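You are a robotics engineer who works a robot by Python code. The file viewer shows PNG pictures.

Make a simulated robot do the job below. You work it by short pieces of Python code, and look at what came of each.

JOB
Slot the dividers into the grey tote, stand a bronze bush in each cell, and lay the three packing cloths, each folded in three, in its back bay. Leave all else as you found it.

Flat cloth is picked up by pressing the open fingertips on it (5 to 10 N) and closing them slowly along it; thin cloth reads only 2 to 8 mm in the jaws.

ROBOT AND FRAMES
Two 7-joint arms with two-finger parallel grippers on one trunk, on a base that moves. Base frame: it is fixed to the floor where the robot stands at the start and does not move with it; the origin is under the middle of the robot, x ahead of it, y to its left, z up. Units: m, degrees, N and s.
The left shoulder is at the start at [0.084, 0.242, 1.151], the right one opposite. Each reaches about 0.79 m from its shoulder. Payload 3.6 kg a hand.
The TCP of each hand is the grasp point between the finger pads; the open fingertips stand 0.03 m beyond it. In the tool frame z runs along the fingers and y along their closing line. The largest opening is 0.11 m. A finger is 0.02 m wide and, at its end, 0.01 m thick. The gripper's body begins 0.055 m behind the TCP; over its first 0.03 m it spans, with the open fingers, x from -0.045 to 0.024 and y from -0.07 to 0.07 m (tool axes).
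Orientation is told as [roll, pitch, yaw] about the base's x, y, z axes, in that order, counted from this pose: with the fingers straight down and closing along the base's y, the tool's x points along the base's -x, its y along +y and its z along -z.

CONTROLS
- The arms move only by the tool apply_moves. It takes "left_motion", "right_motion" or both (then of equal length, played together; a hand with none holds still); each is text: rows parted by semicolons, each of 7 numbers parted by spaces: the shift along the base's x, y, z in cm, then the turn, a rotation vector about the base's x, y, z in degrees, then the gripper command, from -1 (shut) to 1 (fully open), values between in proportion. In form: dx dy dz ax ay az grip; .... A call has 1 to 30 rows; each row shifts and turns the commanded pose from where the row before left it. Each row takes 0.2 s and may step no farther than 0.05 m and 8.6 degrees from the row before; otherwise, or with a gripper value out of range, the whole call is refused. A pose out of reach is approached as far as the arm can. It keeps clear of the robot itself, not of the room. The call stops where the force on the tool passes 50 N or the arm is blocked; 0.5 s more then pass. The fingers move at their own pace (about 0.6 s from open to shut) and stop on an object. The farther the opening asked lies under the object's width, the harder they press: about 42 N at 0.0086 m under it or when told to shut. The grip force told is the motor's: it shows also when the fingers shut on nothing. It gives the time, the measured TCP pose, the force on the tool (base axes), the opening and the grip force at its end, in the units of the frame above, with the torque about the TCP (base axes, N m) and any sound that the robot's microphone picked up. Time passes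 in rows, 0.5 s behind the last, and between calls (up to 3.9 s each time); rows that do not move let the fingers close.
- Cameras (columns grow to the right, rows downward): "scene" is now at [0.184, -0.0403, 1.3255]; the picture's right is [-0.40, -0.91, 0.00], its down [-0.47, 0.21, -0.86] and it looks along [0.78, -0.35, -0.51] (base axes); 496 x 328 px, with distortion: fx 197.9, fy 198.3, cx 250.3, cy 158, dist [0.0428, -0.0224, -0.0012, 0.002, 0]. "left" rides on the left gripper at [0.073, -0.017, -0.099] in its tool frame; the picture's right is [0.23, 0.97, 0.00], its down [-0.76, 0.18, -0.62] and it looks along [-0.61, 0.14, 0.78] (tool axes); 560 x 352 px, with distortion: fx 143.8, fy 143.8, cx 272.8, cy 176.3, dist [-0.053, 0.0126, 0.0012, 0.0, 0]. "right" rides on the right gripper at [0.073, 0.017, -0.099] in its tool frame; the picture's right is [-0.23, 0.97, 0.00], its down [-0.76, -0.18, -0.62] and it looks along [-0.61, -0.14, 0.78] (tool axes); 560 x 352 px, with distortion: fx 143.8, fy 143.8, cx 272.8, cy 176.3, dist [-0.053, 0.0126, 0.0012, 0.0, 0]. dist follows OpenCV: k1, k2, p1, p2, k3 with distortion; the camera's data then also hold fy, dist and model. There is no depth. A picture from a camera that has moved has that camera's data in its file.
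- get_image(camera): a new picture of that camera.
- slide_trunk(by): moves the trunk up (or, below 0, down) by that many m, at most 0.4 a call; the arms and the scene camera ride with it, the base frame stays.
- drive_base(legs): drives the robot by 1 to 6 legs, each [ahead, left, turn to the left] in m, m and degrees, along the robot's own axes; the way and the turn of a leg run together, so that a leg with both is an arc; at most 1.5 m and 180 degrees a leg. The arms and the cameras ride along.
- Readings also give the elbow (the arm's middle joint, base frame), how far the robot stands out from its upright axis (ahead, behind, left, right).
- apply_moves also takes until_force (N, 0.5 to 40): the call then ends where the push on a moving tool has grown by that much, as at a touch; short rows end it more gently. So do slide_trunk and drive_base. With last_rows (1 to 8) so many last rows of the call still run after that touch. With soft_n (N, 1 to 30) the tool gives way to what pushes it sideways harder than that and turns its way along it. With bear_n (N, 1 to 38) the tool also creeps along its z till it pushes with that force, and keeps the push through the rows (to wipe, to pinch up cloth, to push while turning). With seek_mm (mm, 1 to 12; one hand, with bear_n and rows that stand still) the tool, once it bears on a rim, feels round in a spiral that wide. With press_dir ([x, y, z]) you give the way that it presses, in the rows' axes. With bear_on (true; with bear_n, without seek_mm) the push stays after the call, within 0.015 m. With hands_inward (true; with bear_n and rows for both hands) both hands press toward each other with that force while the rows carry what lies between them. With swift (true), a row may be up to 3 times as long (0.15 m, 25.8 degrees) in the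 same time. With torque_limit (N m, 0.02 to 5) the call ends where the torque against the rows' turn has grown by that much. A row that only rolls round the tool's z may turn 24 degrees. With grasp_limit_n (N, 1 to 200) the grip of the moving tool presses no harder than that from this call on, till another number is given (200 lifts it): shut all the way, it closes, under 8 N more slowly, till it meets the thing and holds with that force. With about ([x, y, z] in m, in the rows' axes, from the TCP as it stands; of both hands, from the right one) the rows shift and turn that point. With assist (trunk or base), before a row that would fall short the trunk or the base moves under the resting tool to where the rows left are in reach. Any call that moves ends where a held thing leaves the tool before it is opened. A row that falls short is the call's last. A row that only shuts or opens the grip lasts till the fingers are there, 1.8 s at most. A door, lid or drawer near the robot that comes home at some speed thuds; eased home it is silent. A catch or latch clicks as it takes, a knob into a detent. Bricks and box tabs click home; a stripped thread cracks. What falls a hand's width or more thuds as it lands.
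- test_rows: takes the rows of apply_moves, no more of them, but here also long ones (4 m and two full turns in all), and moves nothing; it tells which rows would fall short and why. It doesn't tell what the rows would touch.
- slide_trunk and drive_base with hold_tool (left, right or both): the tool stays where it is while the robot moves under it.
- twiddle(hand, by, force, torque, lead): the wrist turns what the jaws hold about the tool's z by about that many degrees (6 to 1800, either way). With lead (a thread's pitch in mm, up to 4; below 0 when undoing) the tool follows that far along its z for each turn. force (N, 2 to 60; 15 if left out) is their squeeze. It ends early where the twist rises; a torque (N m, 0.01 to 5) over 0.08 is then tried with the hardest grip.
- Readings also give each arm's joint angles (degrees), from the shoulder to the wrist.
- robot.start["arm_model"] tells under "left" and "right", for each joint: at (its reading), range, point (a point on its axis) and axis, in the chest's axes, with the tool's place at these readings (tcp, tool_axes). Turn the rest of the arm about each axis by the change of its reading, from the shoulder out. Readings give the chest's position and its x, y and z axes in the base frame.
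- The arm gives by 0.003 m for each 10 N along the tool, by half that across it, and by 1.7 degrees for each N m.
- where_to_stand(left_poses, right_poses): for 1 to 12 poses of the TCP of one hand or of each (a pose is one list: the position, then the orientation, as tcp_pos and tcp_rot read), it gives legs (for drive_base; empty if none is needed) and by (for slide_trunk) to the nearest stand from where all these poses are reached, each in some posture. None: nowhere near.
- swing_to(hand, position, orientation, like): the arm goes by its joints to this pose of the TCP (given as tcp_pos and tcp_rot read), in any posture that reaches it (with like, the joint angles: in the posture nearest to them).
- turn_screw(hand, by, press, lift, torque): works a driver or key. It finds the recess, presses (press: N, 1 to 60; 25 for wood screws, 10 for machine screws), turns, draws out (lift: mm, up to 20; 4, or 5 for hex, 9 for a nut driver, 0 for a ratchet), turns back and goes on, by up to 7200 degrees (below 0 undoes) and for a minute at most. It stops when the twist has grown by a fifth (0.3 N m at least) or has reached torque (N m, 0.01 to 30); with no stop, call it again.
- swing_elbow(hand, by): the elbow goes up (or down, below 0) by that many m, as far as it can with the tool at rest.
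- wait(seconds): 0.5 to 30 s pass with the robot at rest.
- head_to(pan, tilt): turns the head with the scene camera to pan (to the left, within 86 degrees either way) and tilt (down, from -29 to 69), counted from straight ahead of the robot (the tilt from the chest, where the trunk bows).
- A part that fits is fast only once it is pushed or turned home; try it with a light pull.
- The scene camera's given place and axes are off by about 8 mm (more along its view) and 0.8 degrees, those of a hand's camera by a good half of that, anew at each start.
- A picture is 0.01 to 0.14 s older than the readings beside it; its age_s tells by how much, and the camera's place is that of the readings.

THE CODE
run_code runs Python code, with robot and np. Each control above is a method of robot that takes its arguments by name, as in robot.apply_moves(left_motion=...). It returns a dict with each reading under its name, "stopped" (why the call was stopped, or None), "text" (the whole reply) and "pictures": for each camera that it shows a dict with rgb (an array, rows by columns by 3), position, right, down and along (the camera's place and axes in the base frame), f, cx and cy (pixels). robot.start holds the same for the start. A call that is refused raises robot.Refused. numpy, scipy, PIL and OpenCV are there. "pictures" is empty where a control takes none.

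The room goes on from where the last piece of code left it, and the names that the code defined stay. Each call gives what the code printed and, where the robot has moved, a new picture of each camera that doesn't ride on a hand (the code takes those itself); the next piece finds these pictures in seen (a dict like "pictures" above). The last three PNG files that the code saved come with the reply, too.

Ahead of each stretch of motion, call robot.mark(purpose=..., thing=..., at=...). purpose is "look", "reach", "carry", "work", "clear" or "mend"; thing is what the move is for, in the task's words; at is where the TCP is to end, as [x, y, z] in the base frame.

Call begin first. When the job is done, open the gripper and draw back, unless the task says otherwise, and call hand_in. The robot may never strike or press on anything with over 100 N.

Request:
begin()

```text
The code runs in /workdir/runs/start0.
time_s: 0.0
left_tcp_pos: [0.4775, -0.0123, 1.0387]
left_tcp_rot: [0.4, 0.1, 0.4]
left_contact_force: [0.0, 0.0, 0.0]
left_torque: [0.0, 0.0, 0.0]
left_gripper_width: 0.1099
left_finger_force: 0.0
left_joint angles: [110.2, 9.1, -88.3, 87.1, 138.0, -115.4, 117.2]
left_elbow: [0.3921, 0.2621, 1.205]
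right_tcp_pos: [0.2826, -0.3783, 1.031]
right_tcp_rot: [0.3, 0.6, -0.1]
right_contact_force: [0.0, 0.0, 0.0]
right_torque: [0.0, 0.0, 0.0]
right_gripper_width: 0.1099
right_finger_force: 0.0
right_joint angles: [31.5, 128.2, -23.0, 141.8, -85.3, 77.0, -170.8]
right_elbow: [0.042, -0.494, 1.3319]
trunk travel left (down, up): [-0.267, 0.496]
robot x, y, heading: [0.0021, 0.0014, -0.4]
stands out: [0.53, 0.27, 0.32, 0.57]
chest position: [0.0649, -0.0002, 1.154]
chest axes: [[0.9839, 0.0, -0.1788], [0.0, 1.0, 0.0002], [0.1788, -0.0002, 0.9839]]
head pan, tilt: [-23.9, 30.8]
at 0 s; pictures: scene
```

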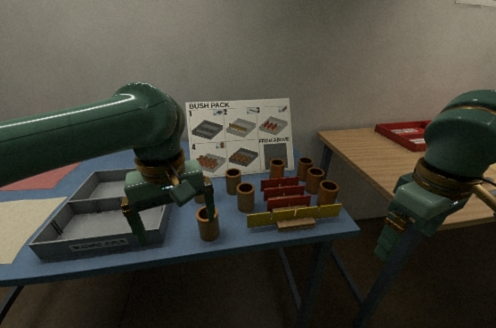

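```python
import numpy as np, cv2, json
from PIL import Image
print(robot.start.keys())
for k,v in robot.start.items():
    if k not in('pictures','text'): print(k, v)
def save(p,name,s=2):
    im=Image.fromarray(p['rgb']); im=im.resize((im.width*s,im.height*s),Image.LANCZOS); im.save(name)
P={}
for c in ['scene','left','right']:
    r=robot.get_image(camera=c)
    p=r['pictures'][c]; P[c]=p
    print(c,{k:v for k,v in p.items() if k!='rgb'})
    save(p,c+'.png',3 if c=='scene' else 2)
```

```text
dict_keys(['stopped', 'text', 'time_s', 'left_tcp_pos', 'left_tcp_rot', 'left_contact_force', 'left_torque', 'left_gripper_width', 'left_finger_force', 'left_joint angles', 'left_elbow', 'right_tcp_pos', 'right_tcp_rot', 'right_contact_force', 'right_torque', 'right_gripper_width', 'right_finger_force', 'right_joint angles', 'right_elbow', 'trunk travel left (down, up)', 'robot x, y, heading', 'stands out', 'chest position', 'chest axes', 'head pan, tilt', 'pictures', 'arm_model'])
stopped None
time_s 0.0
left_tcp_pos [0.4775, -0.0123, 1.0387]
left_tcp_rot [0.4, 0.1, 0.4]
left_contact_force [0.0, 0.0, 0.0]
left_torque [0.0, 0.0, 0.0]
left_gripper_width 0.1099
left_finger_force 0.0
left_joint angles [110.2, 9.1, -88.3, 87.1, 138.0, -115.4, 117.2]
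left_elbow [0.3921, 0.2621, 1.205]
right_tcp_pos [0.2826, -0.3783, 1.031]
right_tcp_rot [0.3, 0.6, -0.1]
right_contact_force [0.0, 0.0, 0.0]
right_torque [0.0, 0.0, 0.0]
right_gripper_width 0.1099
right_finger_force 0.0
right_joint angles [31.5, 128.2, -23.0, 141.8, -85.3, 77.0, -170.8]
right_elbow [0.042, -0.494, 1.3319]
trunk travel left (down, up) [-0.267, 0.496]
robot x, y, heading [0.0021, 0.0014, -0.4]
stands out [0.53, 0.27, 0.32, 0.57]
chest position [0.0649, -0.0002, 1.154]
chest axes [[0.9839, 0.0, -0.1788], [0.0, 1.0, 0.0002], [0.1788, -0.0002, 0.9839]]
head pan, tilt [-23.9, 30.8]
arm_model {'left': {'at': [110.19, 9.1, -88.27, 87.08, 137.99, -115.43, 117.22], 'range': [[-66.0, 170.0], [-23.0, 147.0], [-147.0, 147.0], [2.0, 144.0], [-164.0, 164.0], [-164.0, 164.0], [-172.0, 172.0]], 'point': [[0.0194, 0.1739, 0.0002], [0.0194, 0.2419, 0.0001], [0.1061, 0.2567, 0.0321], [0.3125, 0.2625, 0.109], [0.3563, 0.1784, 0.1281], [0.3925, -0.013, 0.1478], [0.4023, -0.0127, 0.0936]], 'axis': [[0.0, -1.0, 0.0002], [-0.3456, 0.0002, 0.9384], [-0.9266, -0.1581, -0.3412], [0.3499, -0.03, -0.9363], [-0.1848, 0.9776, -0.1004], [-0.8498, 0.3877, 0.3571], [-0.1777, -0.006, 0.9841]], 'slides': [False, False, False, False, False, False, False], 'tcp': [0.4263, -0.0119, -0.0392], 'tool_axes': [[-0.984, -0.0071, -0.1778], [-0.008, 1.0, 0.0046], [0.1777, 0.006, -0.9841]]}, 'right': {'at': [31.5, 128.22, -22.98, 141.79, -85.35, 77.0, -170.75], 'range': [[-66.0, 170.0], [-23.0, 147.0], [-147.0, 147.0], [2.0, 144.0], [-164.0, 164.0], [-164.0, 164.0], [-172.0, 172.0]], 'point': [[0.0194, -0.1735, 0.0002], [0.0194, -0.2415, 0.0002], [-0.0109, -0.315, 0.0496], [-0.054, -0.4936, 0.1712], [0.0391, -0.4702, 0.1601], [0.2034, -0.3786, 0.1056], [0.2128, -0.3783, 0.0514]], 'axis': [[0.0, -1.0, 0.0002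], [-0.8524, -0.0001, -0.5229], [-0.3235, -0.7856, 0.5275], [-0.0455, 0.5697, 0.8206], [0.8388, 0.4679, -0.2784], [-0.0519, 0.8572, -0.5124], [0.1697, 0.0047, -0.9855]], 'slides': [False, False, False, False, False, False, False], 'tcp': [0.2357, -0.3777, -0.0816], 'tool_axes': [[-0.9855, 0.0012, -0.1697], [0.0004, 1.0, 0.0049], [0.1697, 0.0047, -0.9855]]}}
scene {'position': array([ 0.184 , -0.0403,  1.3255]), 'right': array([-0.4048, -0.9144,  0.    ]), 'down': array([-0.4692,  0.2077, -0.8583]), 'along': array([ 0.7848, -0.3475, -0.5132]), 'f': 197.9, 'cx': 250.3, 'cy': 158.0, 'fy': 198.3, 'dist': array([ 0.0428, -0.0224, -0.0012,  0.002 ,  0.    ]), 'model': 'radial', 'age_s': 0.07}
left {'position': array([ 0.4055, -0.0302,  1.1376]), 'right': array([-0.2342,  0.9722,  0.0075]), 'down': array([0.7619, 0.1787, 0.6226]), 'along': array([ 0.604 ,  0.1514, -0.7825]), 'f': 143.8, 'cx': 272.8, 'cy': 176.3, 'fy': 143.8, 'dist': array([-0.053 ,  0.0126,  0.0012,  0.    ,  0.    ]), 'model': 'radial', 'age_s': 0.076}
right {'position': array([ 0.2105, -0.3599,  1.1301]), 'right': array([0.2283, 0.9736, 0.0035]), 'down': array([ 0.7678, -0.1822,  0.6142]), 'along': array([ 0.5986, -0.1375, -0.7891]), 'f': 143.8, 'cx': 272.8, 'cy': 176.3, 'fy': 143.8, 'dist': array([-0.053 ,  0.0126,  0.0012,  0.    ,  0.    ]), 'model': 'radial', 'age_s': 0.099}
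at 0 s; pictures: scene.png, left.png, right.png
```

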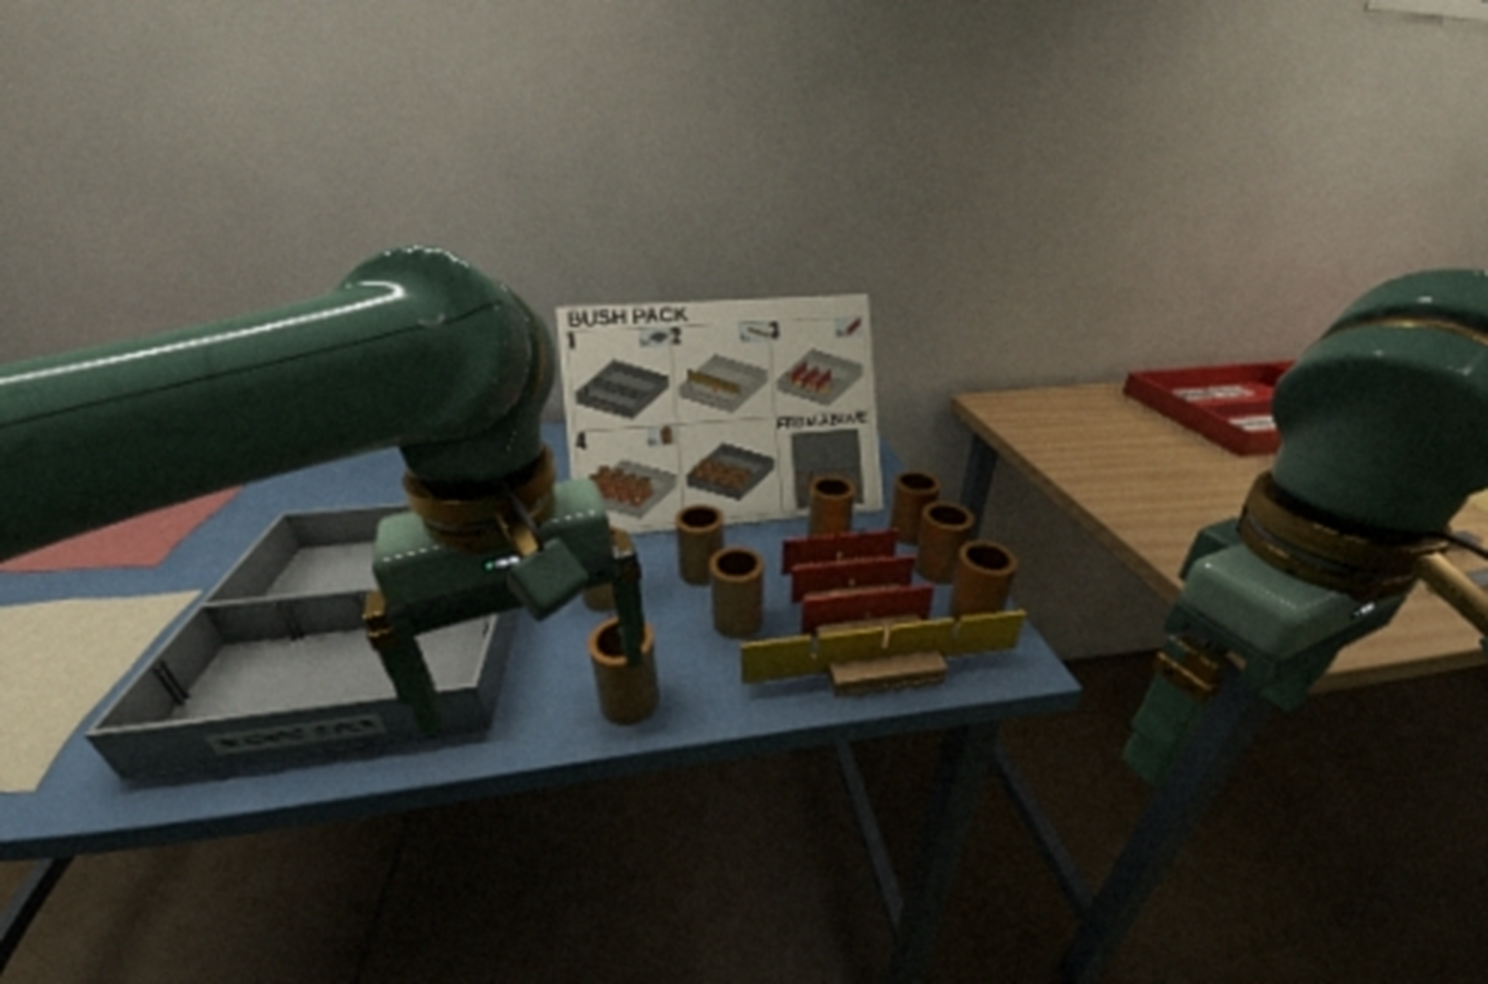

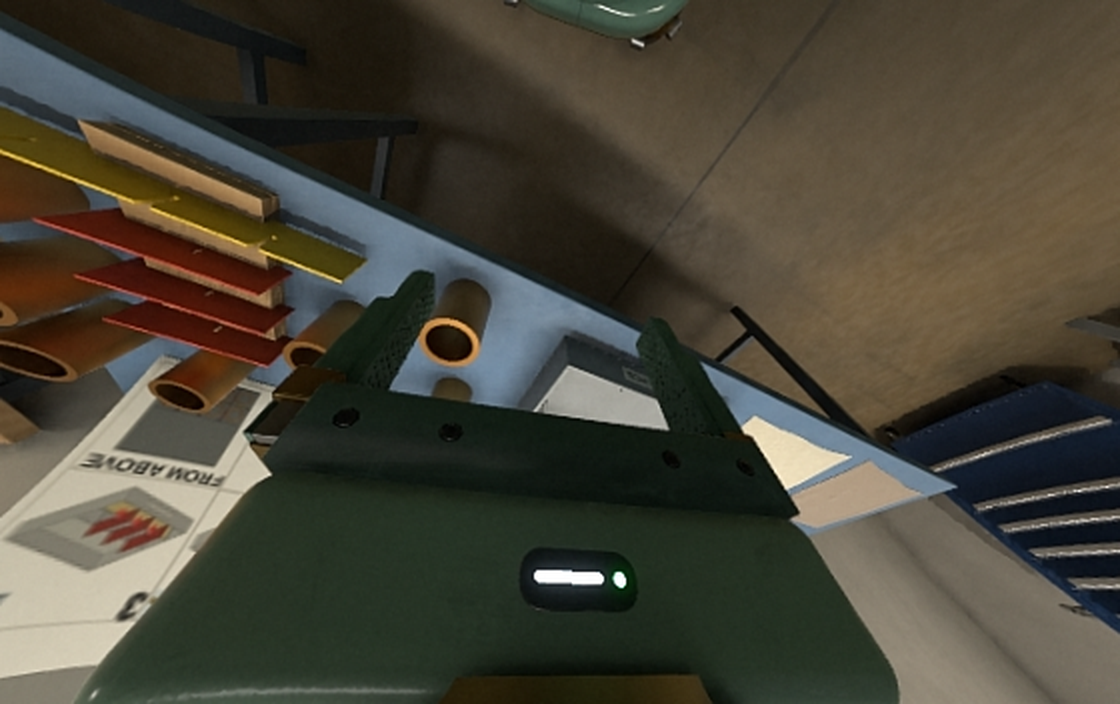

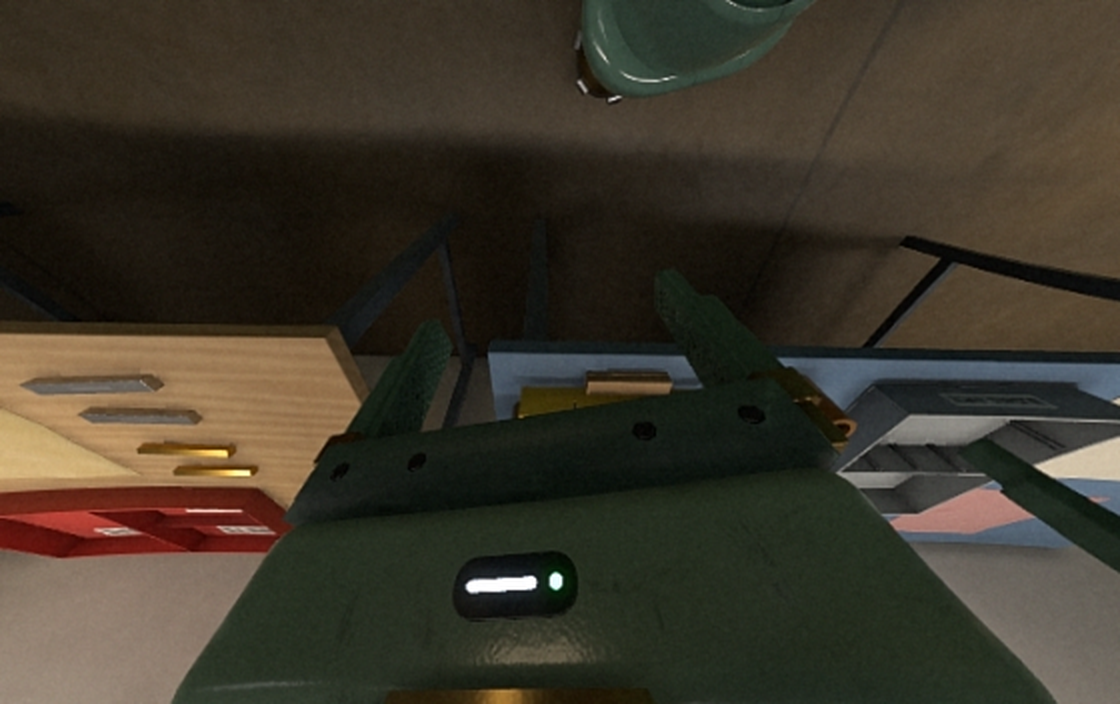

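```python
from scipy.spatial.transform import Rotation as Rot
def grab(c,n=6):
    ps=[robot.get_image(camera=c)['pictures'][c] for i in range(n)]
    p=dict(ps[-1]); p['rgb']=np.clip(np.mean([q['rgb'].astype(float) for q in ps],0)+.5,0,255).astype(np.uint8)
    return p
def K(p): return np.array([[p['f'],0,p['cx']],[0,p.get('fy',p['f']),p['cy']],[0,0,1.]])
def Rc(p):
    R=np.array([p['right'],p['down'],p['along']],float)
    u,s,v=np.linalg.svd(R); return u@v
def ray(p,uv):
    uv=np.array(uv,float).reshape(-1,1,2)
    n=cv2.undistortPointsIter(uv,K(p),np.array(p['dist'],float),None,None,(3,100,1e-10)).reshape(-1,2)
    d=np.c_[n,np.ones(len(n))]@Rc(p)
    return d/np.linalg.norm(d,axis=1)[:,None]
def onz(p,uv,z):
    d=ray(p,uv); t=(z-p['position'][2])/d[:,2]
    return p['position']+d*t[:,None]
def proj(p,X):
    X=np.array(X,float).reshape(-1,3)
    Y=(X-p['position'])@Rc(p).T
    return cv2.projectPoints(Y,np.zeros(3),np.zeros(3),K(p),np.array(p['dist'],float))[0].reshape(-1,2)
def tri(obs):
    A=np.zeros((3,3));b=np.zeros(3)
    for p,uv in obs:
        d=ray(p,uv)[0]; M=np.eye(3)-np.outer(d,d); A+=M; b+=M@p['position']
    X=np.linalg.solve(A,b)
    return X,[np.round(proj(p,X)[0]-uv,1) for p,uv in obs]
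def crop(p,name,box,s=6,gamma=0.75,grid=True,pts=None,lines=None):
    x0,y0,x1,y1=box
    a=(255*(p['rgb'][y0:y1,x0:x1]/255.)**gamma).astype(np.uint8)
    a=cv2.resize(a,None,fx=s,fy=s,interpolation=cv2.INTER_CUBIC)
    a=np.ascontiguousarray(a)
    f=lambda u,v:(int(round((u-x0+.5)*s-.5)),int(round((v-y0+.5)*s-.5)))
    if grid:
        st=10 if s>=5 else 20
        for u in range((x0//st+1)*st,x1,st):
            X=f(u,0)[0]; cv2.line(a,(X,0),(X,8),(255,255,0),1); cv2.putText(a,str(u),(X-12,20),0,.38,(255,255,0),1)
        for v in range((y0//st+1)*st,y1,st):
            Y=f(0,v)[1]; cv2.line(a,(0,Y),(8,Y),(255,255,0),1); cv2.putText(a,str(v),(10,Y+4),0,.38,(255,255,0),1)
    if pts is not None:
        for u,v in pts: cv2.drawMarker(a,f(u,v),(0,255,0),cv2.MARKER_CROSS,9,1)
    if lines is not None:
        for L in lines:
            cv2.polylines(a,[np.array([f(u,v) for u,v in L],np.int32)],False,(0,255,255),1,cv2.LINE_AA)
    Image.fromarray(a).save(name)
np.set_printoptions(precision=4,suppress=True,linewidth=160)
S0=grab('scene',10); L0=grab('left'); R0=grab('right')
crop(S0,'a.png',(175,90,305,185),10)
crop(S0,'b.png',(180,140,370,260),7)
robot.mark(purpose='look',thing='cloths and tote',at=[0.4775,-0.0123,1.0387])
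r=robot.head_to(pan=22,tilt=32)
S1=grab('scene',10); crop(S1,'c.png',(0,0,496,328),3)
print(S1['position'],S1['along'])
```

```text
[0.1848 0.0364 1.3235] [ 0.7868  0.3159 -0.5303]
at 2 s; pictures: scene, a.png, b.png, c.png
```

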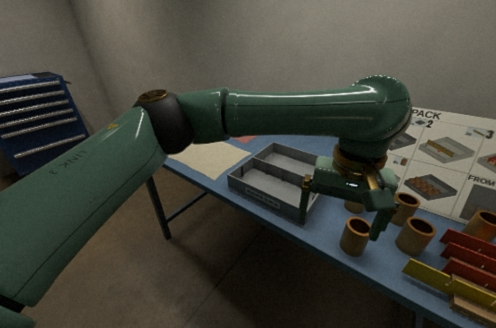

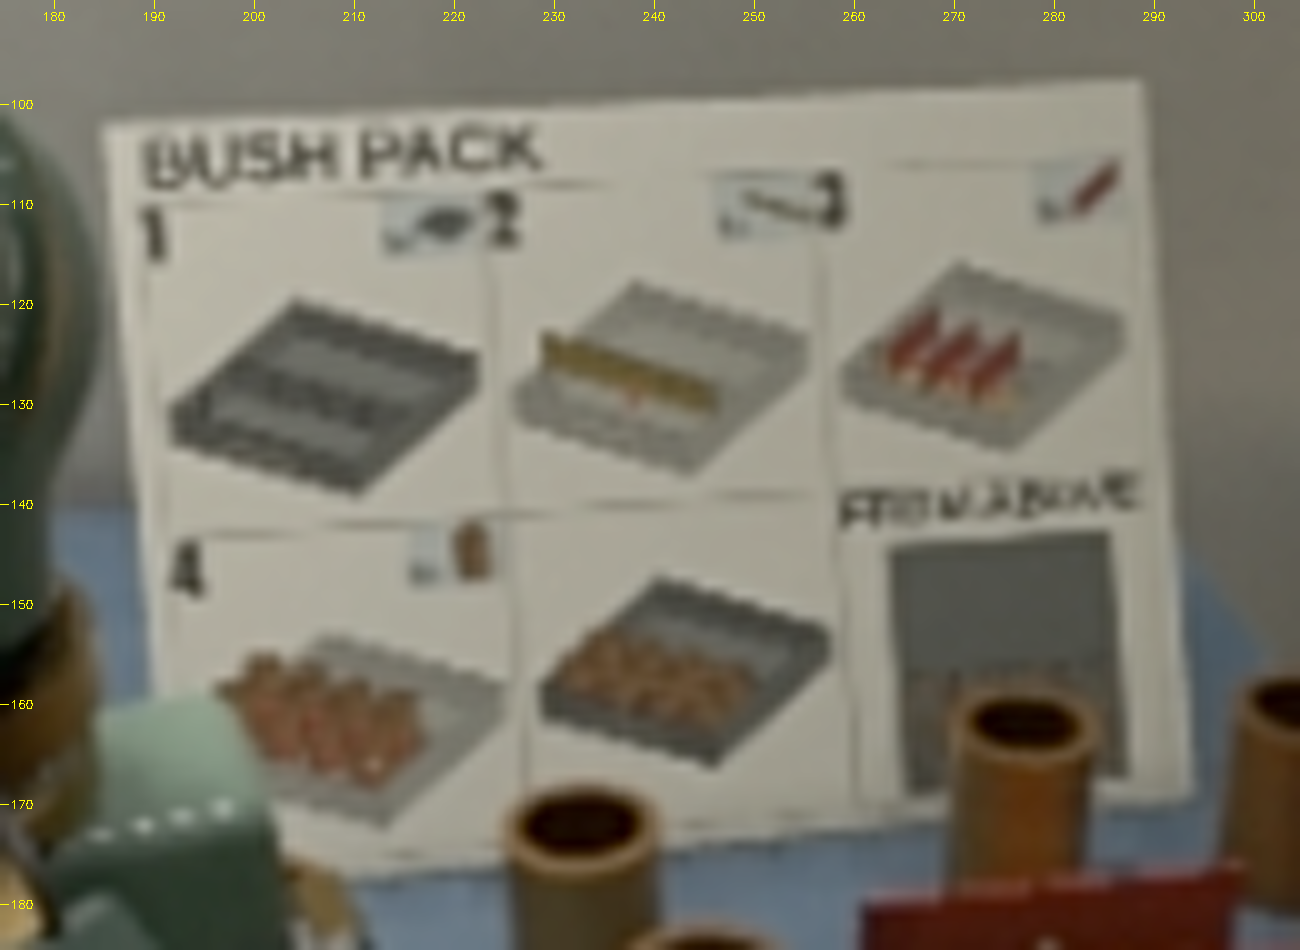

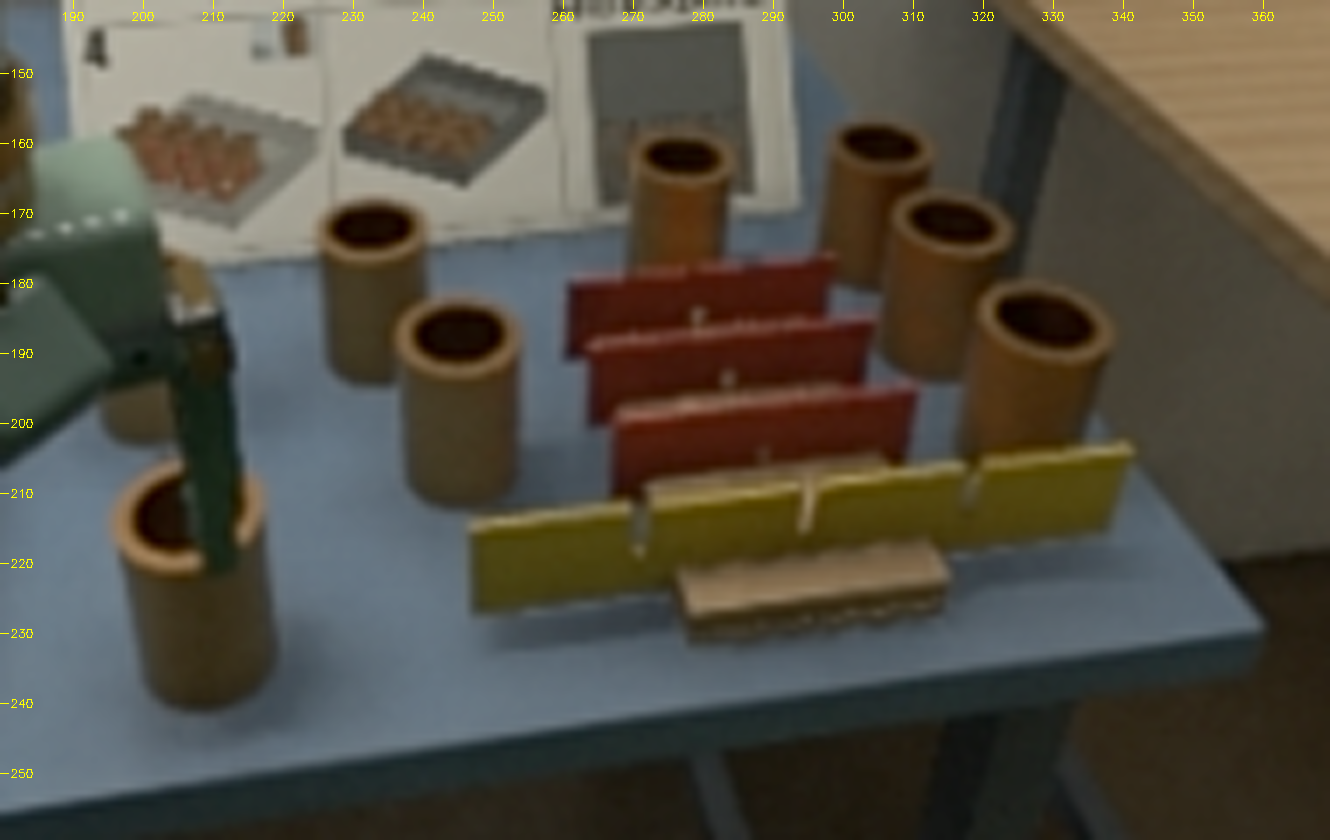

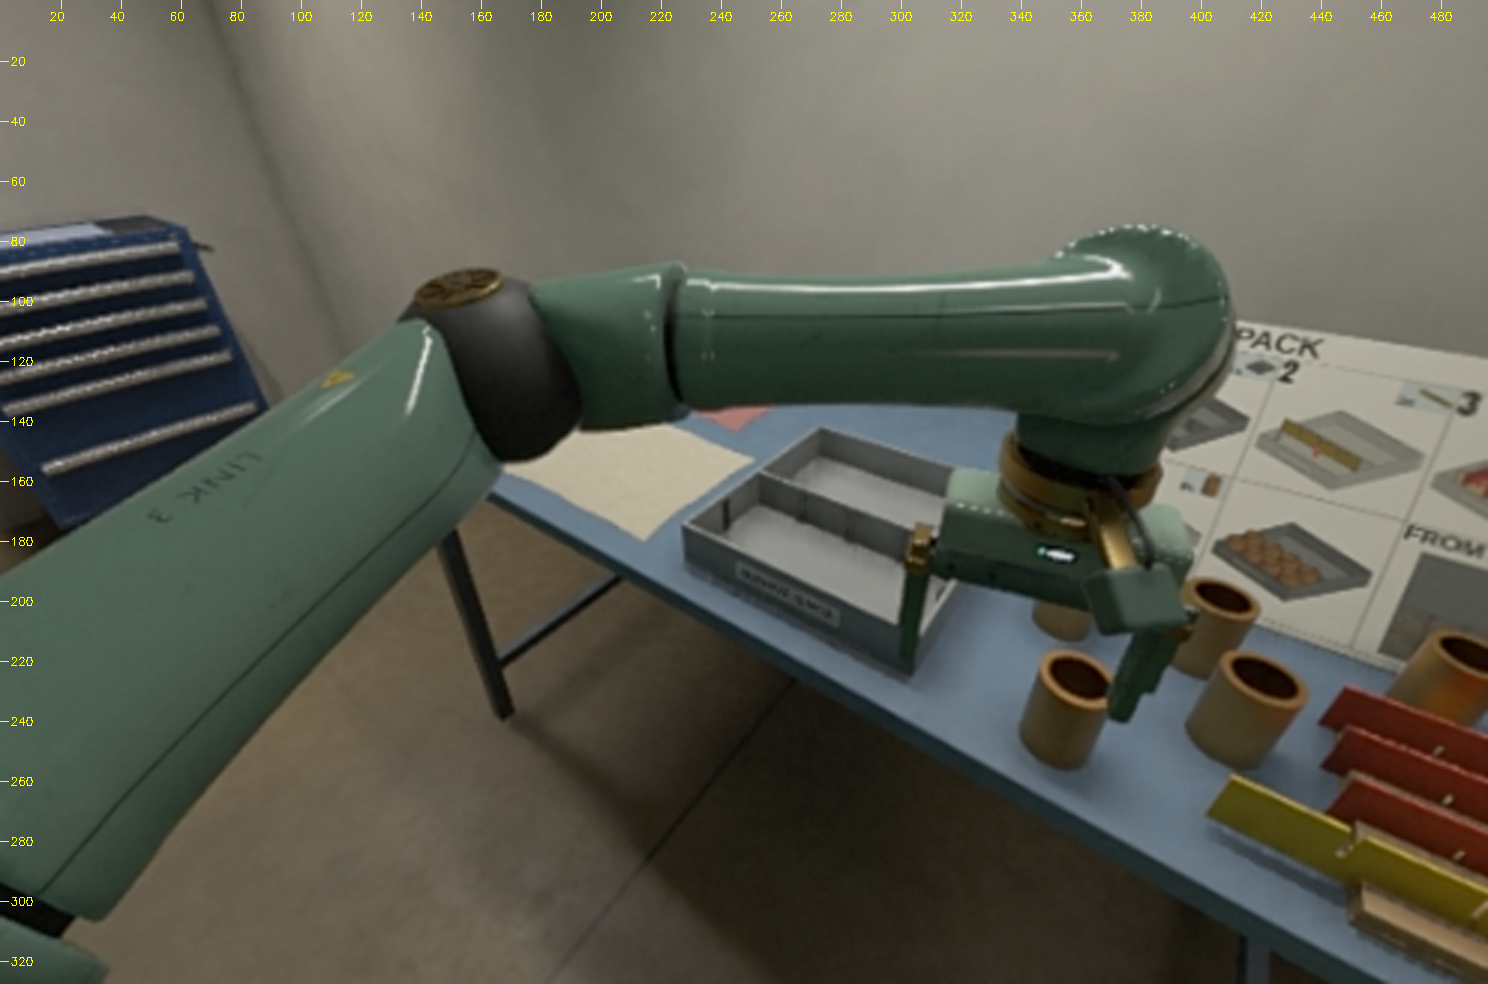

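```python
crop(L0,'a.png',(0,30,270,230),5)
crop(R0,'b.png',(230,160,560,280),4)
crop(S0,'c.png',(0,150,220,290),6)
```

```text
at 2 s; pictures: a.png, b.png, c.png
```

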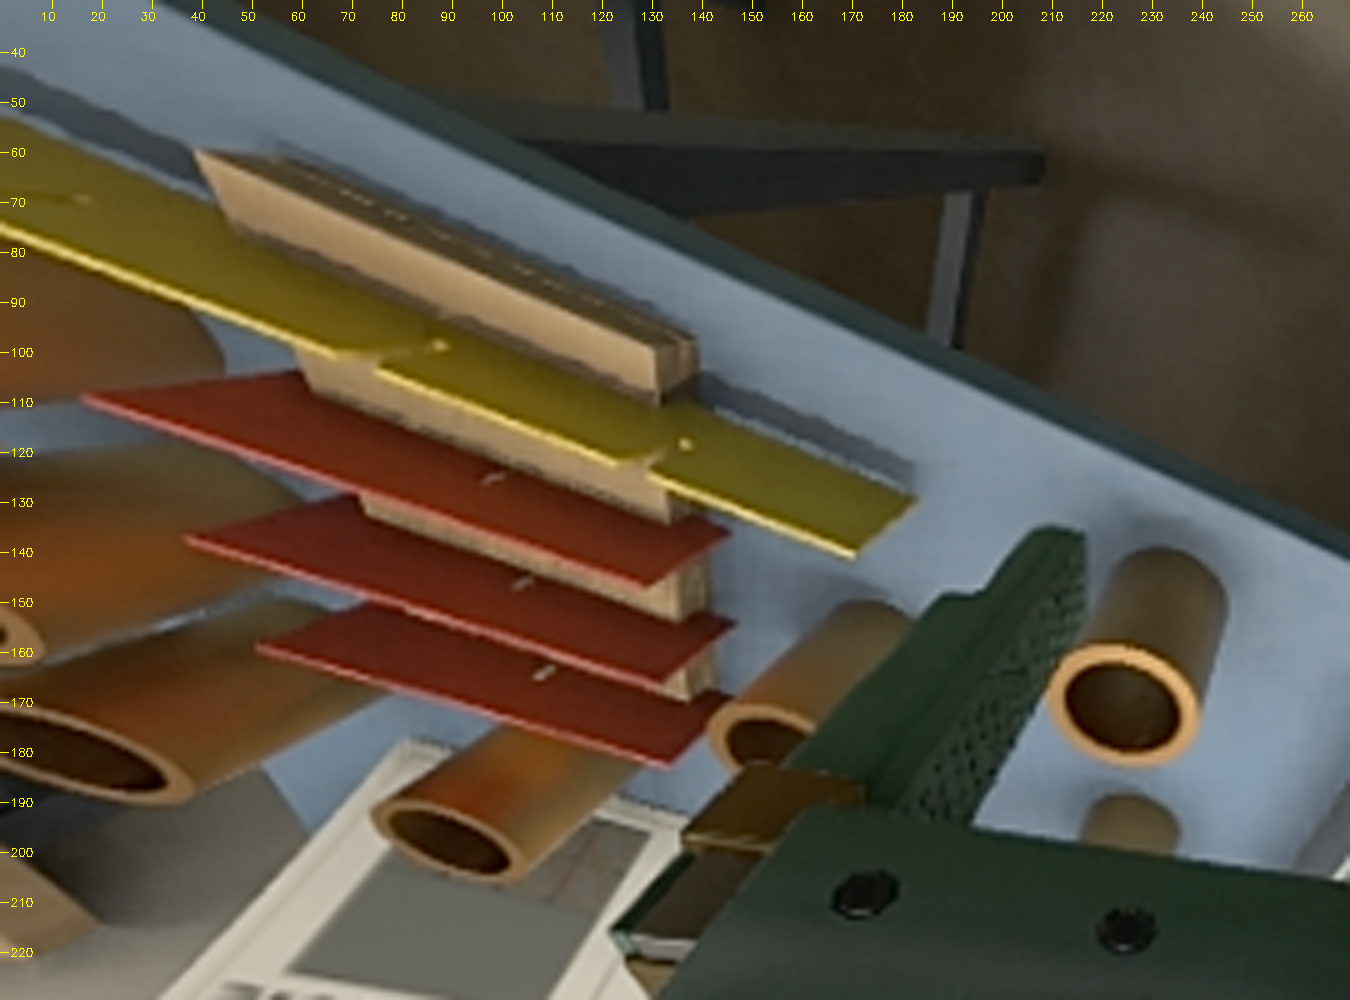

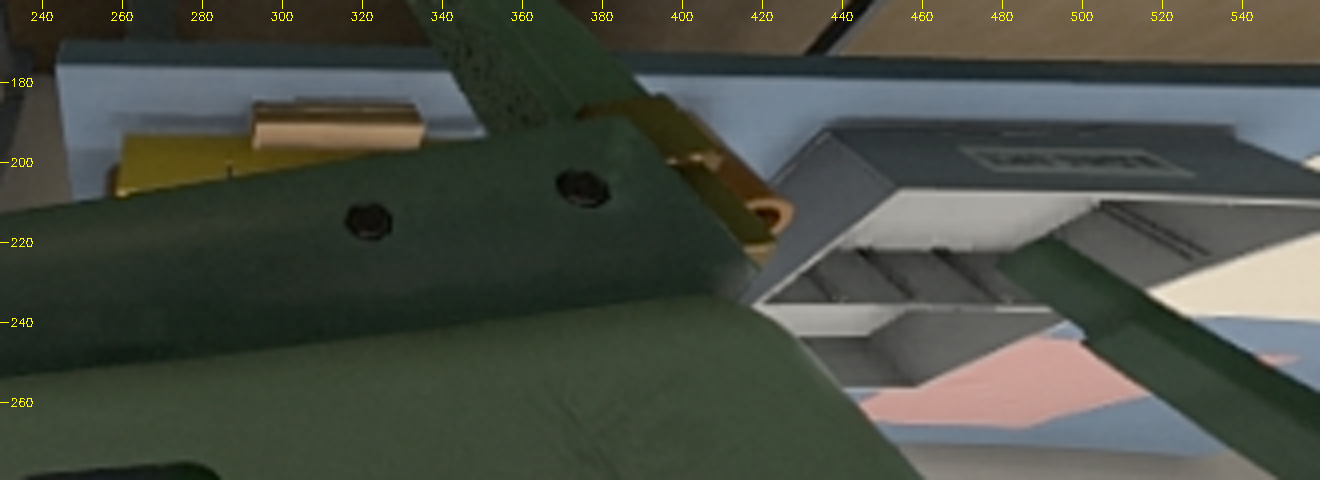

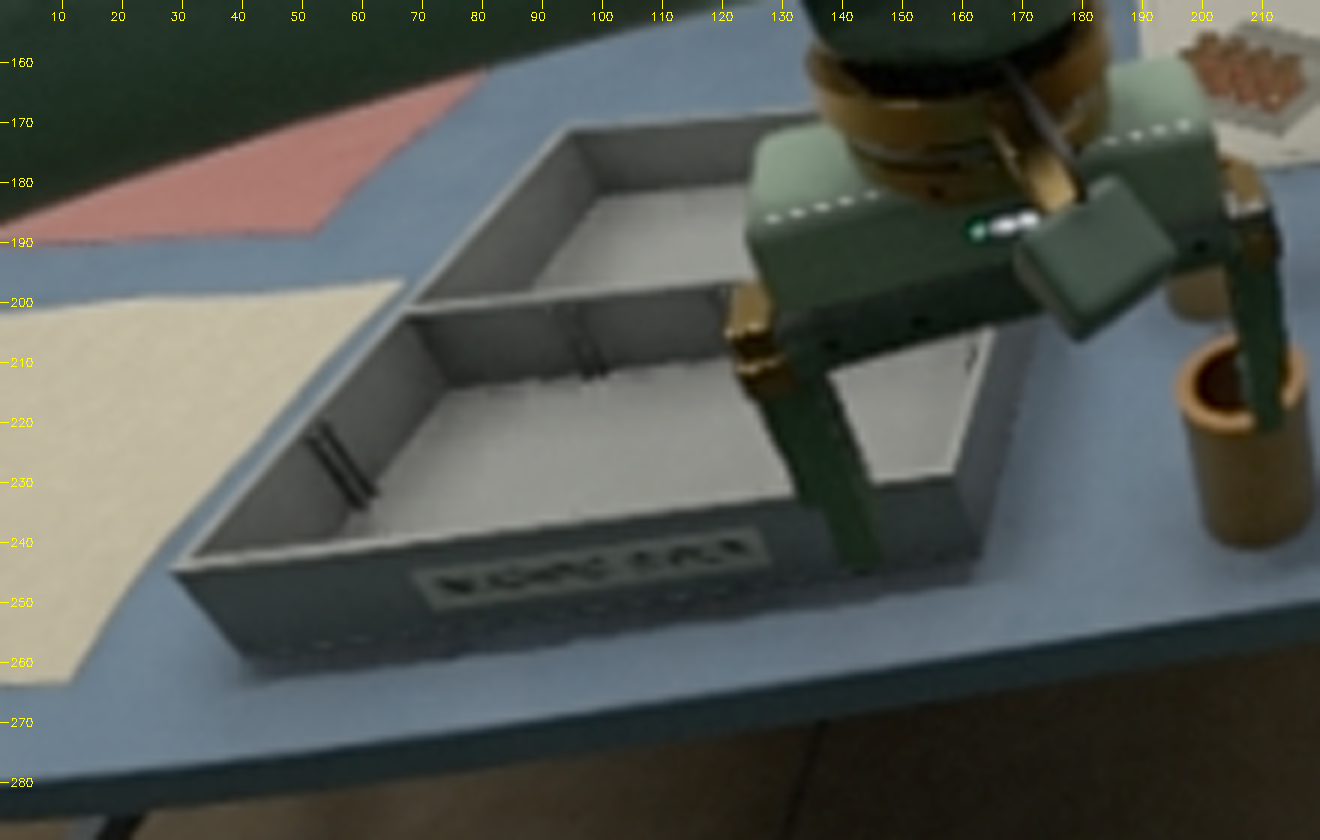

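```python
print('table corner',tri([(S0,(360.2,229.2)),(R0,(244,175.5))]))
print('yellow top left',tri([(S0,(246.7,214)),(L0,(170.5,140.5)),(S1,(410.5,258))]))
print('yellow bot left',tri([(S0,(247,227)),(L0,(183,129.5)),(S1,(402,271))]))
print('red1 top left',tri([(S0,(267.3,198.3)),(L0,(129.5,146.7))]))
print('red1 top right',tri([(S0,(310.5,194.7)),(L0,(16,109))]))
print('red2 top left',tri([(S0,(263.5,188.7)),(L0,(132,166.5))]))
print('red2 top right',tri([(S0,(304.3,185)),(L0,(36.5,137))]))
print('red3 top left',tri([(S0,(260.5,180)),(L0,(133.5,182.5))]))
print('red3 top right',tri([(S0,(299,176.3)),(L0,(51,159))]))
print('bush1 top',tri([(S0,(206.5,213)),(L0,(224.3,170.3)),(S1,(359.5,226))]))
print('tote FR top',tri([(S0,(158.5,229)),(R0,(454,206.5))]))
print('tote FR bot',tri([(S0,(163,243)),(R0,(437,191.5))]))
print('tote FL top',tri([(S0,(28.5,244.8)),(S1,(227.5,174.7))]))
print('tote BL top',tri([(S0,(94,170.7)),(S1,(273.5,142.5))]))
```

```text
table corner (array([ 0.4049, -0.4766,  0.859 ]), [array([0.5, 2.3]), array([-0.3,  2.5])])
yellow top left (array([ 0.5614, -0.1943,  0.8914]), [array([-0.5,  0.8]), array([-3.2,  1.9]), array([-1.4,  1.2])])
yellow bot left (array([ 0.5544, -0.1912,  0.848 ]), [array([-0.7,  0.3]), array([-3. ,  1.1]), array([-1.5,  1.3])])
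red1 top left (array([ 0.5997, -0.284 ,  0.8824]), [array([-0. ,  1.6]), array([-1.7,  2. ])])
red1 top right (array([ 0.5559, -0.4188,  0.8906]), [array([0. , 0.3]), array([-0.6,  0.5])])
red2 top left (array([ 0.6551, -0.2995,  0.8774]), [array([0.1, 0.9]), array([-0.7,  1.2])])
red2 top right (array([ 0.6077, -0.4341,  0.8879]), [array([0. , 0.3]), array([-0.4,  0.4])])
red3 top left (array([ 0.7083, -0.3144,  0.8754]), [array([0.1, 0.4]), array([-0.2,  0.6])])
red3 top right (array([ 0.6629, -0.4523,  0.8836]), [array([0. , 0.1]), array([-0.1,  0.2])])
bush1 top (array([ 0.5712, -0.0823,  0.9355]), [array([-1.5,  0.4]), array([-3.4,  0.9]), array([-0.9,  1. ])])
tote FR top (array([0.5945, 0.0367, 0.902 ]), [array([-0.3,  1.9]), array([-0.1,  1.7])])
tote FR bot (array([0.59  , 0.0367, 0.8511]), [array([-0.2,  2. ]), array([-0.2,  1.7])])
tote FL top (array([0.6641, 0.3136, 0.9128]), [array([-0. , -0.1]), array([-0.,  0.])])
tote BL top (array([0.9614, 0.2352, 0.9108]), [array([0.1, 0.5]), array([ 0.1, -0.4])])
at 2 s; pictures: none, as the robot has not moved
```

```python
def topdown(p,z,xr,yr,res=0.001,name=None,yaw=0,org=(0,0),gamma=.75,step=.05):
    # image: up = +x', left = +y'
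    xs=np.arange(xr[1],xr[0],-res); ys=np.arange(yr[1],yr[0],-res)
    Xg,Yg=np.meshgrid(xs,ys,indexing='ij')
    c,s=np.cos(np.radians(yaw)),np.sin(np.radians(yaw))
    W=np.stack([org[0]+c*Xg-s*Yg,org[1]+s*Xg+c*Yg,np.full_like(Xg,z)],-1).reshape(-1,3)
    Y=(W-p['position'])@Rc(p).T
    n=Y[:,:2]/np.maximum(Y[:,2:],1e-6); r2=(n**2).sum(1); k1,k2,p1,p2,k3=p['dist']
    f=1+k1*r2+k2*r2**2
    u=n[:,0]*f+2*p1*n[:,0]*n[:,1]+p2*(r2+2*n[:,0]**2); v=n[:,1]*f+p1*(r2+2*n[:,1]**2)+2*p2*n[:,0]*n[:,1]
    u=u*p['f']+p['cx']; v=v*p.get('fy',p['f'])+p['cy']
    bad=(Y[:,2]<=0)|(r2>(2.6 if p['f']>170 else 7)); u[bad]=-10
    a=cv2.remap((255*(p['rgb']/255.)**gamma).astype(np.uint8),u.reshape(Xg.shape).astype(np.float32),v.reshape(Xg.shape).astype(np.float32),cv2.INTER_CUBIC)
    if name:
        b=a.copy()
        for x in np.arange(np.ceil(xr[0]/step)*step,xr[1],step):
            i=int(round((xr[1]-x)/res)); cv2.line(b,(0,i),(10,i),(255,255,0),1); cv2.putText(b,'%.2f'%x,(12,i+4),0,.4,(255,255,0),1)
            for y in np.arange(np.ceil(yr[0]/step)*step,yr[1],step):
                j=int(round((yr[1]-y)/res)); cv2.drawMarker(b,(j,i),(0,255,255),cv2.MARKER_CROSS,5,1)
        for y in np.arange(np.ceil(yr[0]/step)*step,yr[1],step):
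            j=int(round((yr[1]-y)/res)); cv2.line(b,(j,0),(j,10),(255,255,0),1); cv2.putText(b,'%.2f'%y,(j-16,22),0,.4,(255,255,0),1)
        Image.fromarray(b).save(name)
    return a
topdown(S0,.85,(.3,1.5),(-.8,1.2),.0015,'a.png',step=.1)
topdown(S1,.85,(.3,1.5),(-.8,1.2),.0015,'b.png',step=.1)
topdown(L0,.85,(.3,1.5),(-.8,1.2),.0015,'c.png',step=.1)
```

```text
at 2 s; pictures: a.png, b.png, c.png
```

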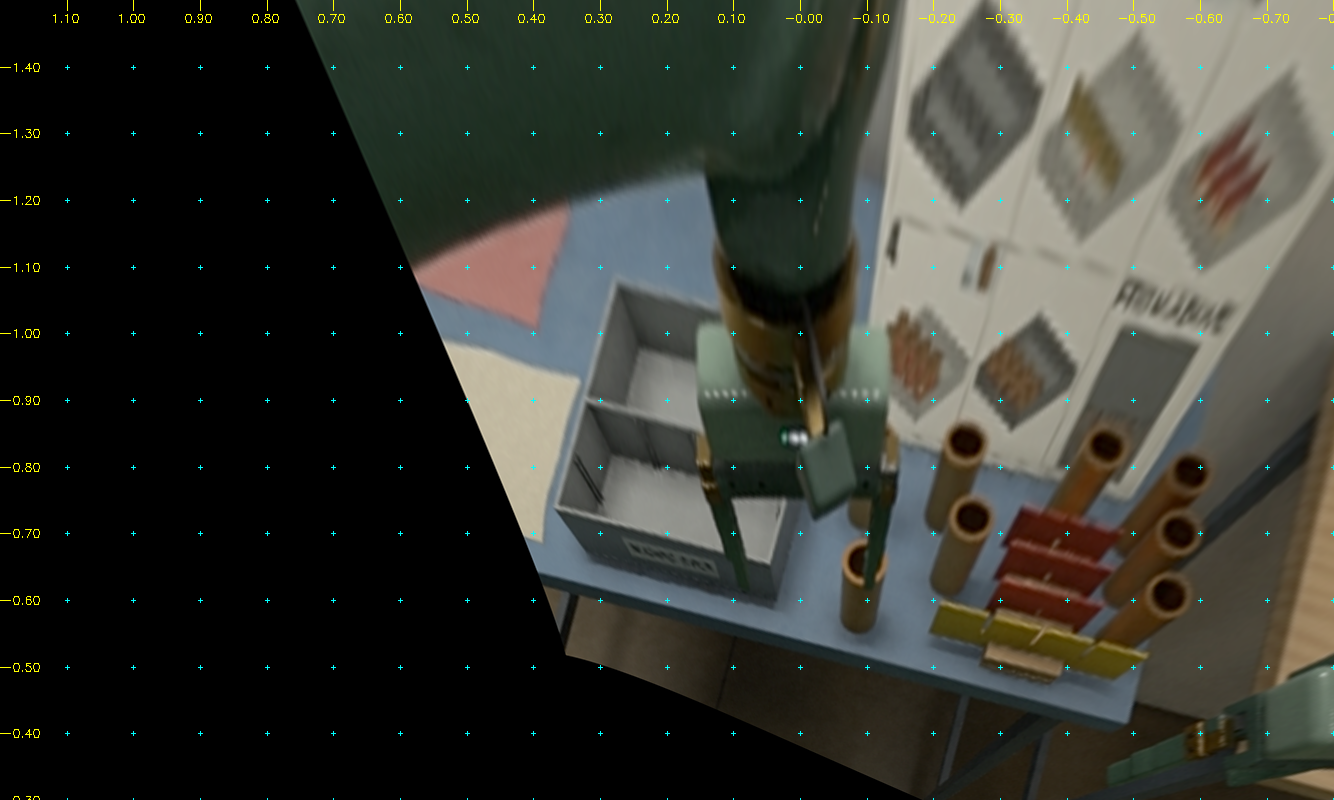

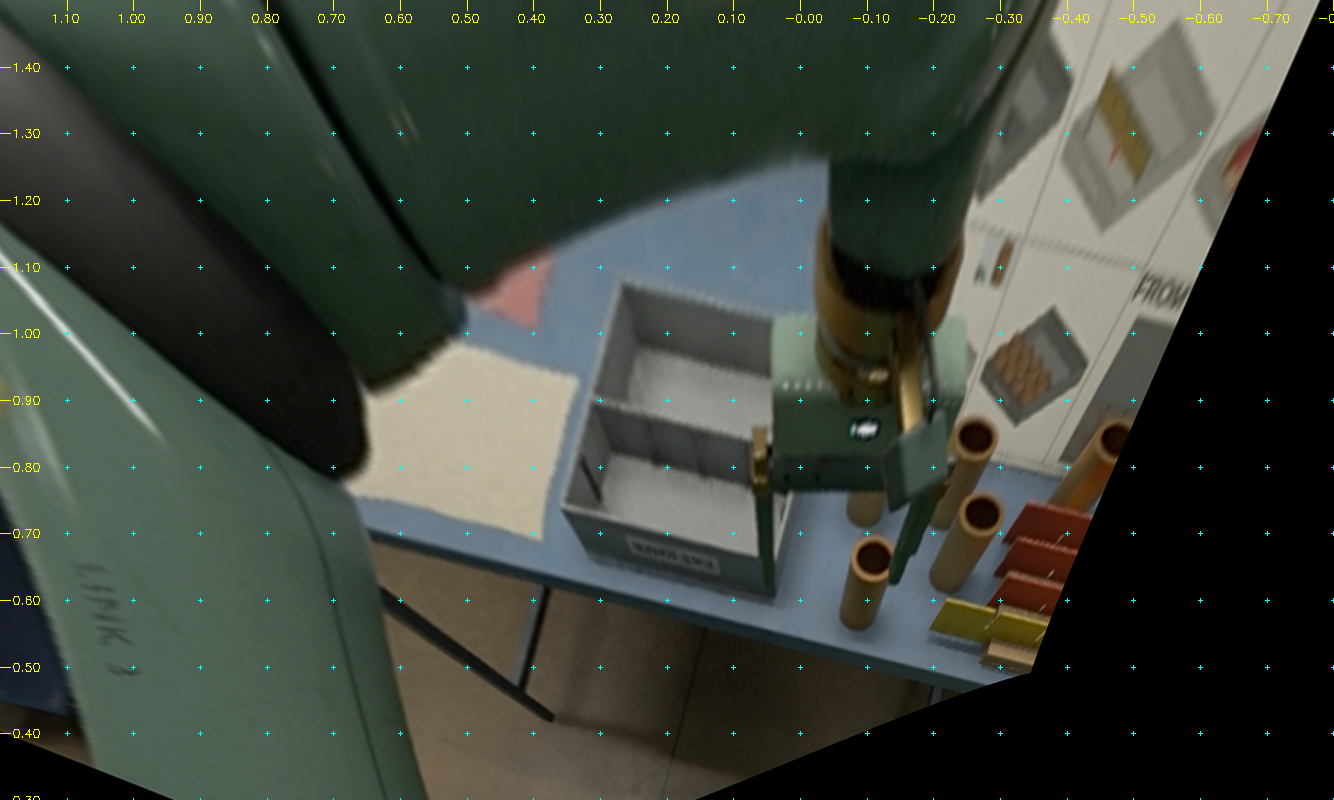

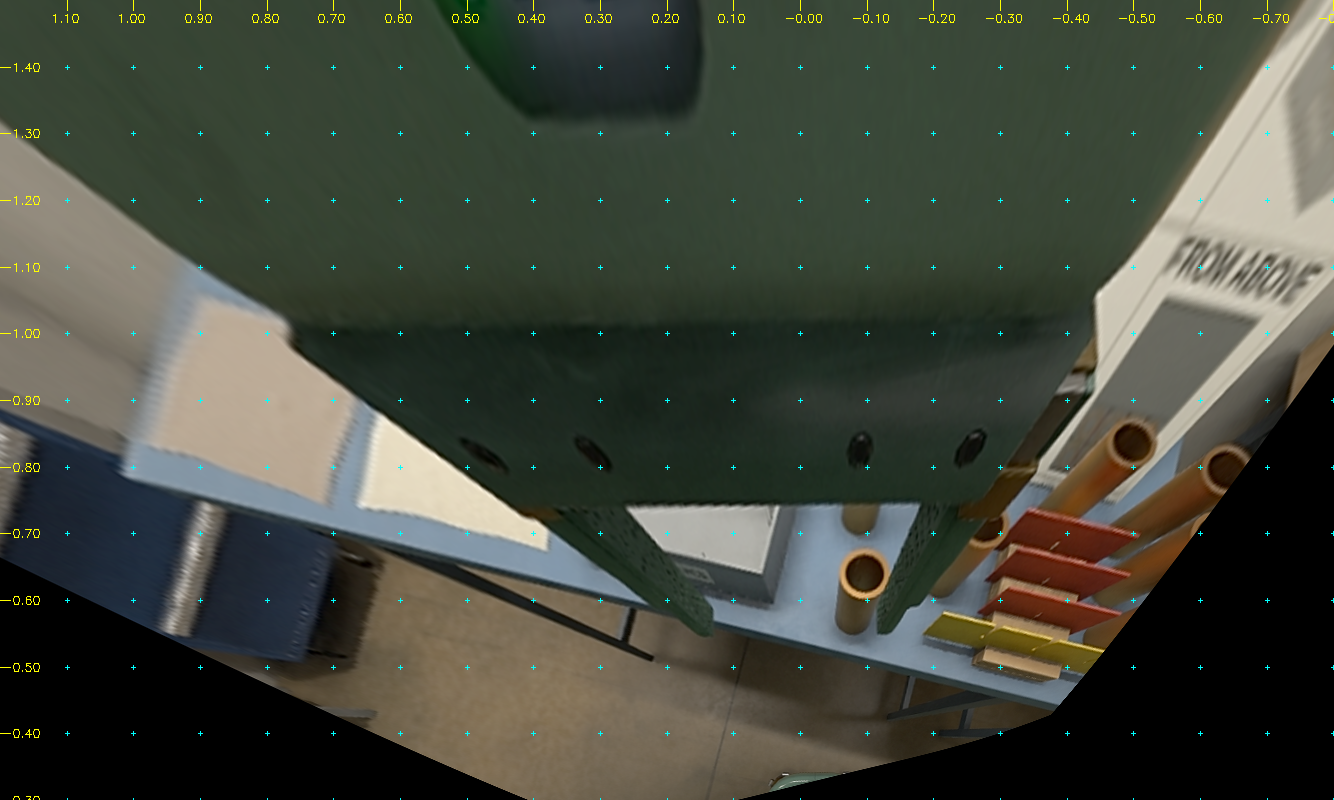

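```python
TY=-14.2
c_,s_=np.cos(np.radians(TY)),np.sin(np.radians(TY))
RT=np.array([[c_,-s_,0],[s_,c_,0],[0,0,1.]])
def W(u,v=None,z=None):
    a=np.array(u,float) if v is None else np.array([u,v,z],float)
    return a@RT.T
def T(p): return np.array(p,float)@RT
R0tool=np.diag([-1.,1,-1])
def Rtool(rpy): return Rot.from_euler('xyz',rpy,degrees=True).as_matrix()@R0tool
def rpy_of(R): return Rot.from_matrix(R@R0tool.T).as_euler('xyz',degrees=True)
last=dict(r)
def show(r,h=('left','right')):
    global last
    last=r
    print('t',r['time_s'],'stopped:',r['stopped'])
    for a in h:
        print(a,'uvz',T(r[a+'_tcp_pos']),'rpy',r[a+'_tcp_rot'],'F',T(r[a+'_contact_force']).round(1),'M',T(r[a+'_torque']).round(2),'w',r[a+'_gripper_width'],'gf',r[a+'_finger_force'],'q',r[a+'_joint angles'])
    extra=[l for l in r['text'].split('\n') if not any(l.startswith(k) for k in ['time_s','left_','right_','trunk travel','robot x','stands out','chest ','head pan'])]
    if extra: print('  ',extra)
def leg_to(u,v,hd):
    x,y,h=last['robot x, y, heading']; d=W(u,v,0)[:2]-[x,y]; th=np.radians(hd-h); m=np.radians(h)+th/2
    k=1 if abs(th)<1e-4 else (th/2)/np.sin(th/2)
    return [float(k*(d[0]*np.cos(m)+d[1]*np.sin(m))),float(k*(-d[0]*np.sin(m)+d[1]*np.cos(m))),float(hd-h)]
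print(onz(R0,[(300,48),(330,42),(290,20)],0.0),onz(L0,[(318,24),(300,18)],0.0))
leg=leg_to(.235,.22,TY); print(leg)
robot.mark(purpose='reach',thing='yellow divider',at=W(.52,-.16,1.03).tolist())
r=robot.drive_base(legs=[leg]); show(r); print(r['robot x, y, heading'],T(r['robot x, y, heading'][:2]+[0]),r['stands out'])
r=robot.head_to(pan=-15,tilt=42); last=r
S2=grab('scene',10); L2=grab('left'); R2=grab('right')
crop(S2,'a.png',(0,0,496,328),3); crop(L2,'b.png',(0,0,560,352),2); crop(R2,'c.png',(0,0,560,352),2)
```

```text
[[ 0.1517 -0.1739  0.    ]
 [ 0.1624  0.0037  0.    ]
 [ 0.0188 -0.2129  0.    ]] [[0.1546 0.1808 0.    ]
 [0.1569 0.0738 0.    ]]
[0.25844724214466386, 0.18897541898279147, -13.799999999999999]
t 5.1 stopped: None
left uvz [0.7093 0.2089 1.0388] rpy [0.3, 0.2, -13.6] F [ 0.  -0.5 -0.4] M [ 0.08 -0.01 -0.01] w 0.1099 gf 0.0 q [110.2, 9.1, -88.3, 87.0, 138.0, -115.5, 117.2]
right uvz [ 0.5158 -0.158   1.0311] rpy [0.3, 0.6, -14.0] F [0.2 0.  0. ] M [-0.    0.02  0.  ] w 0.1099 gf 0.0 q [31.5, 128.2, -23.0, 141.8, -85.3, 77.0, -170.8]
[0.2771, 0.154, -14.2] [0.2309 0.2173 0.    ] [0.53, 0.32, 0.32, 0.57]
at 6 s; pictures: scene, a.png, b.png, c.png
```

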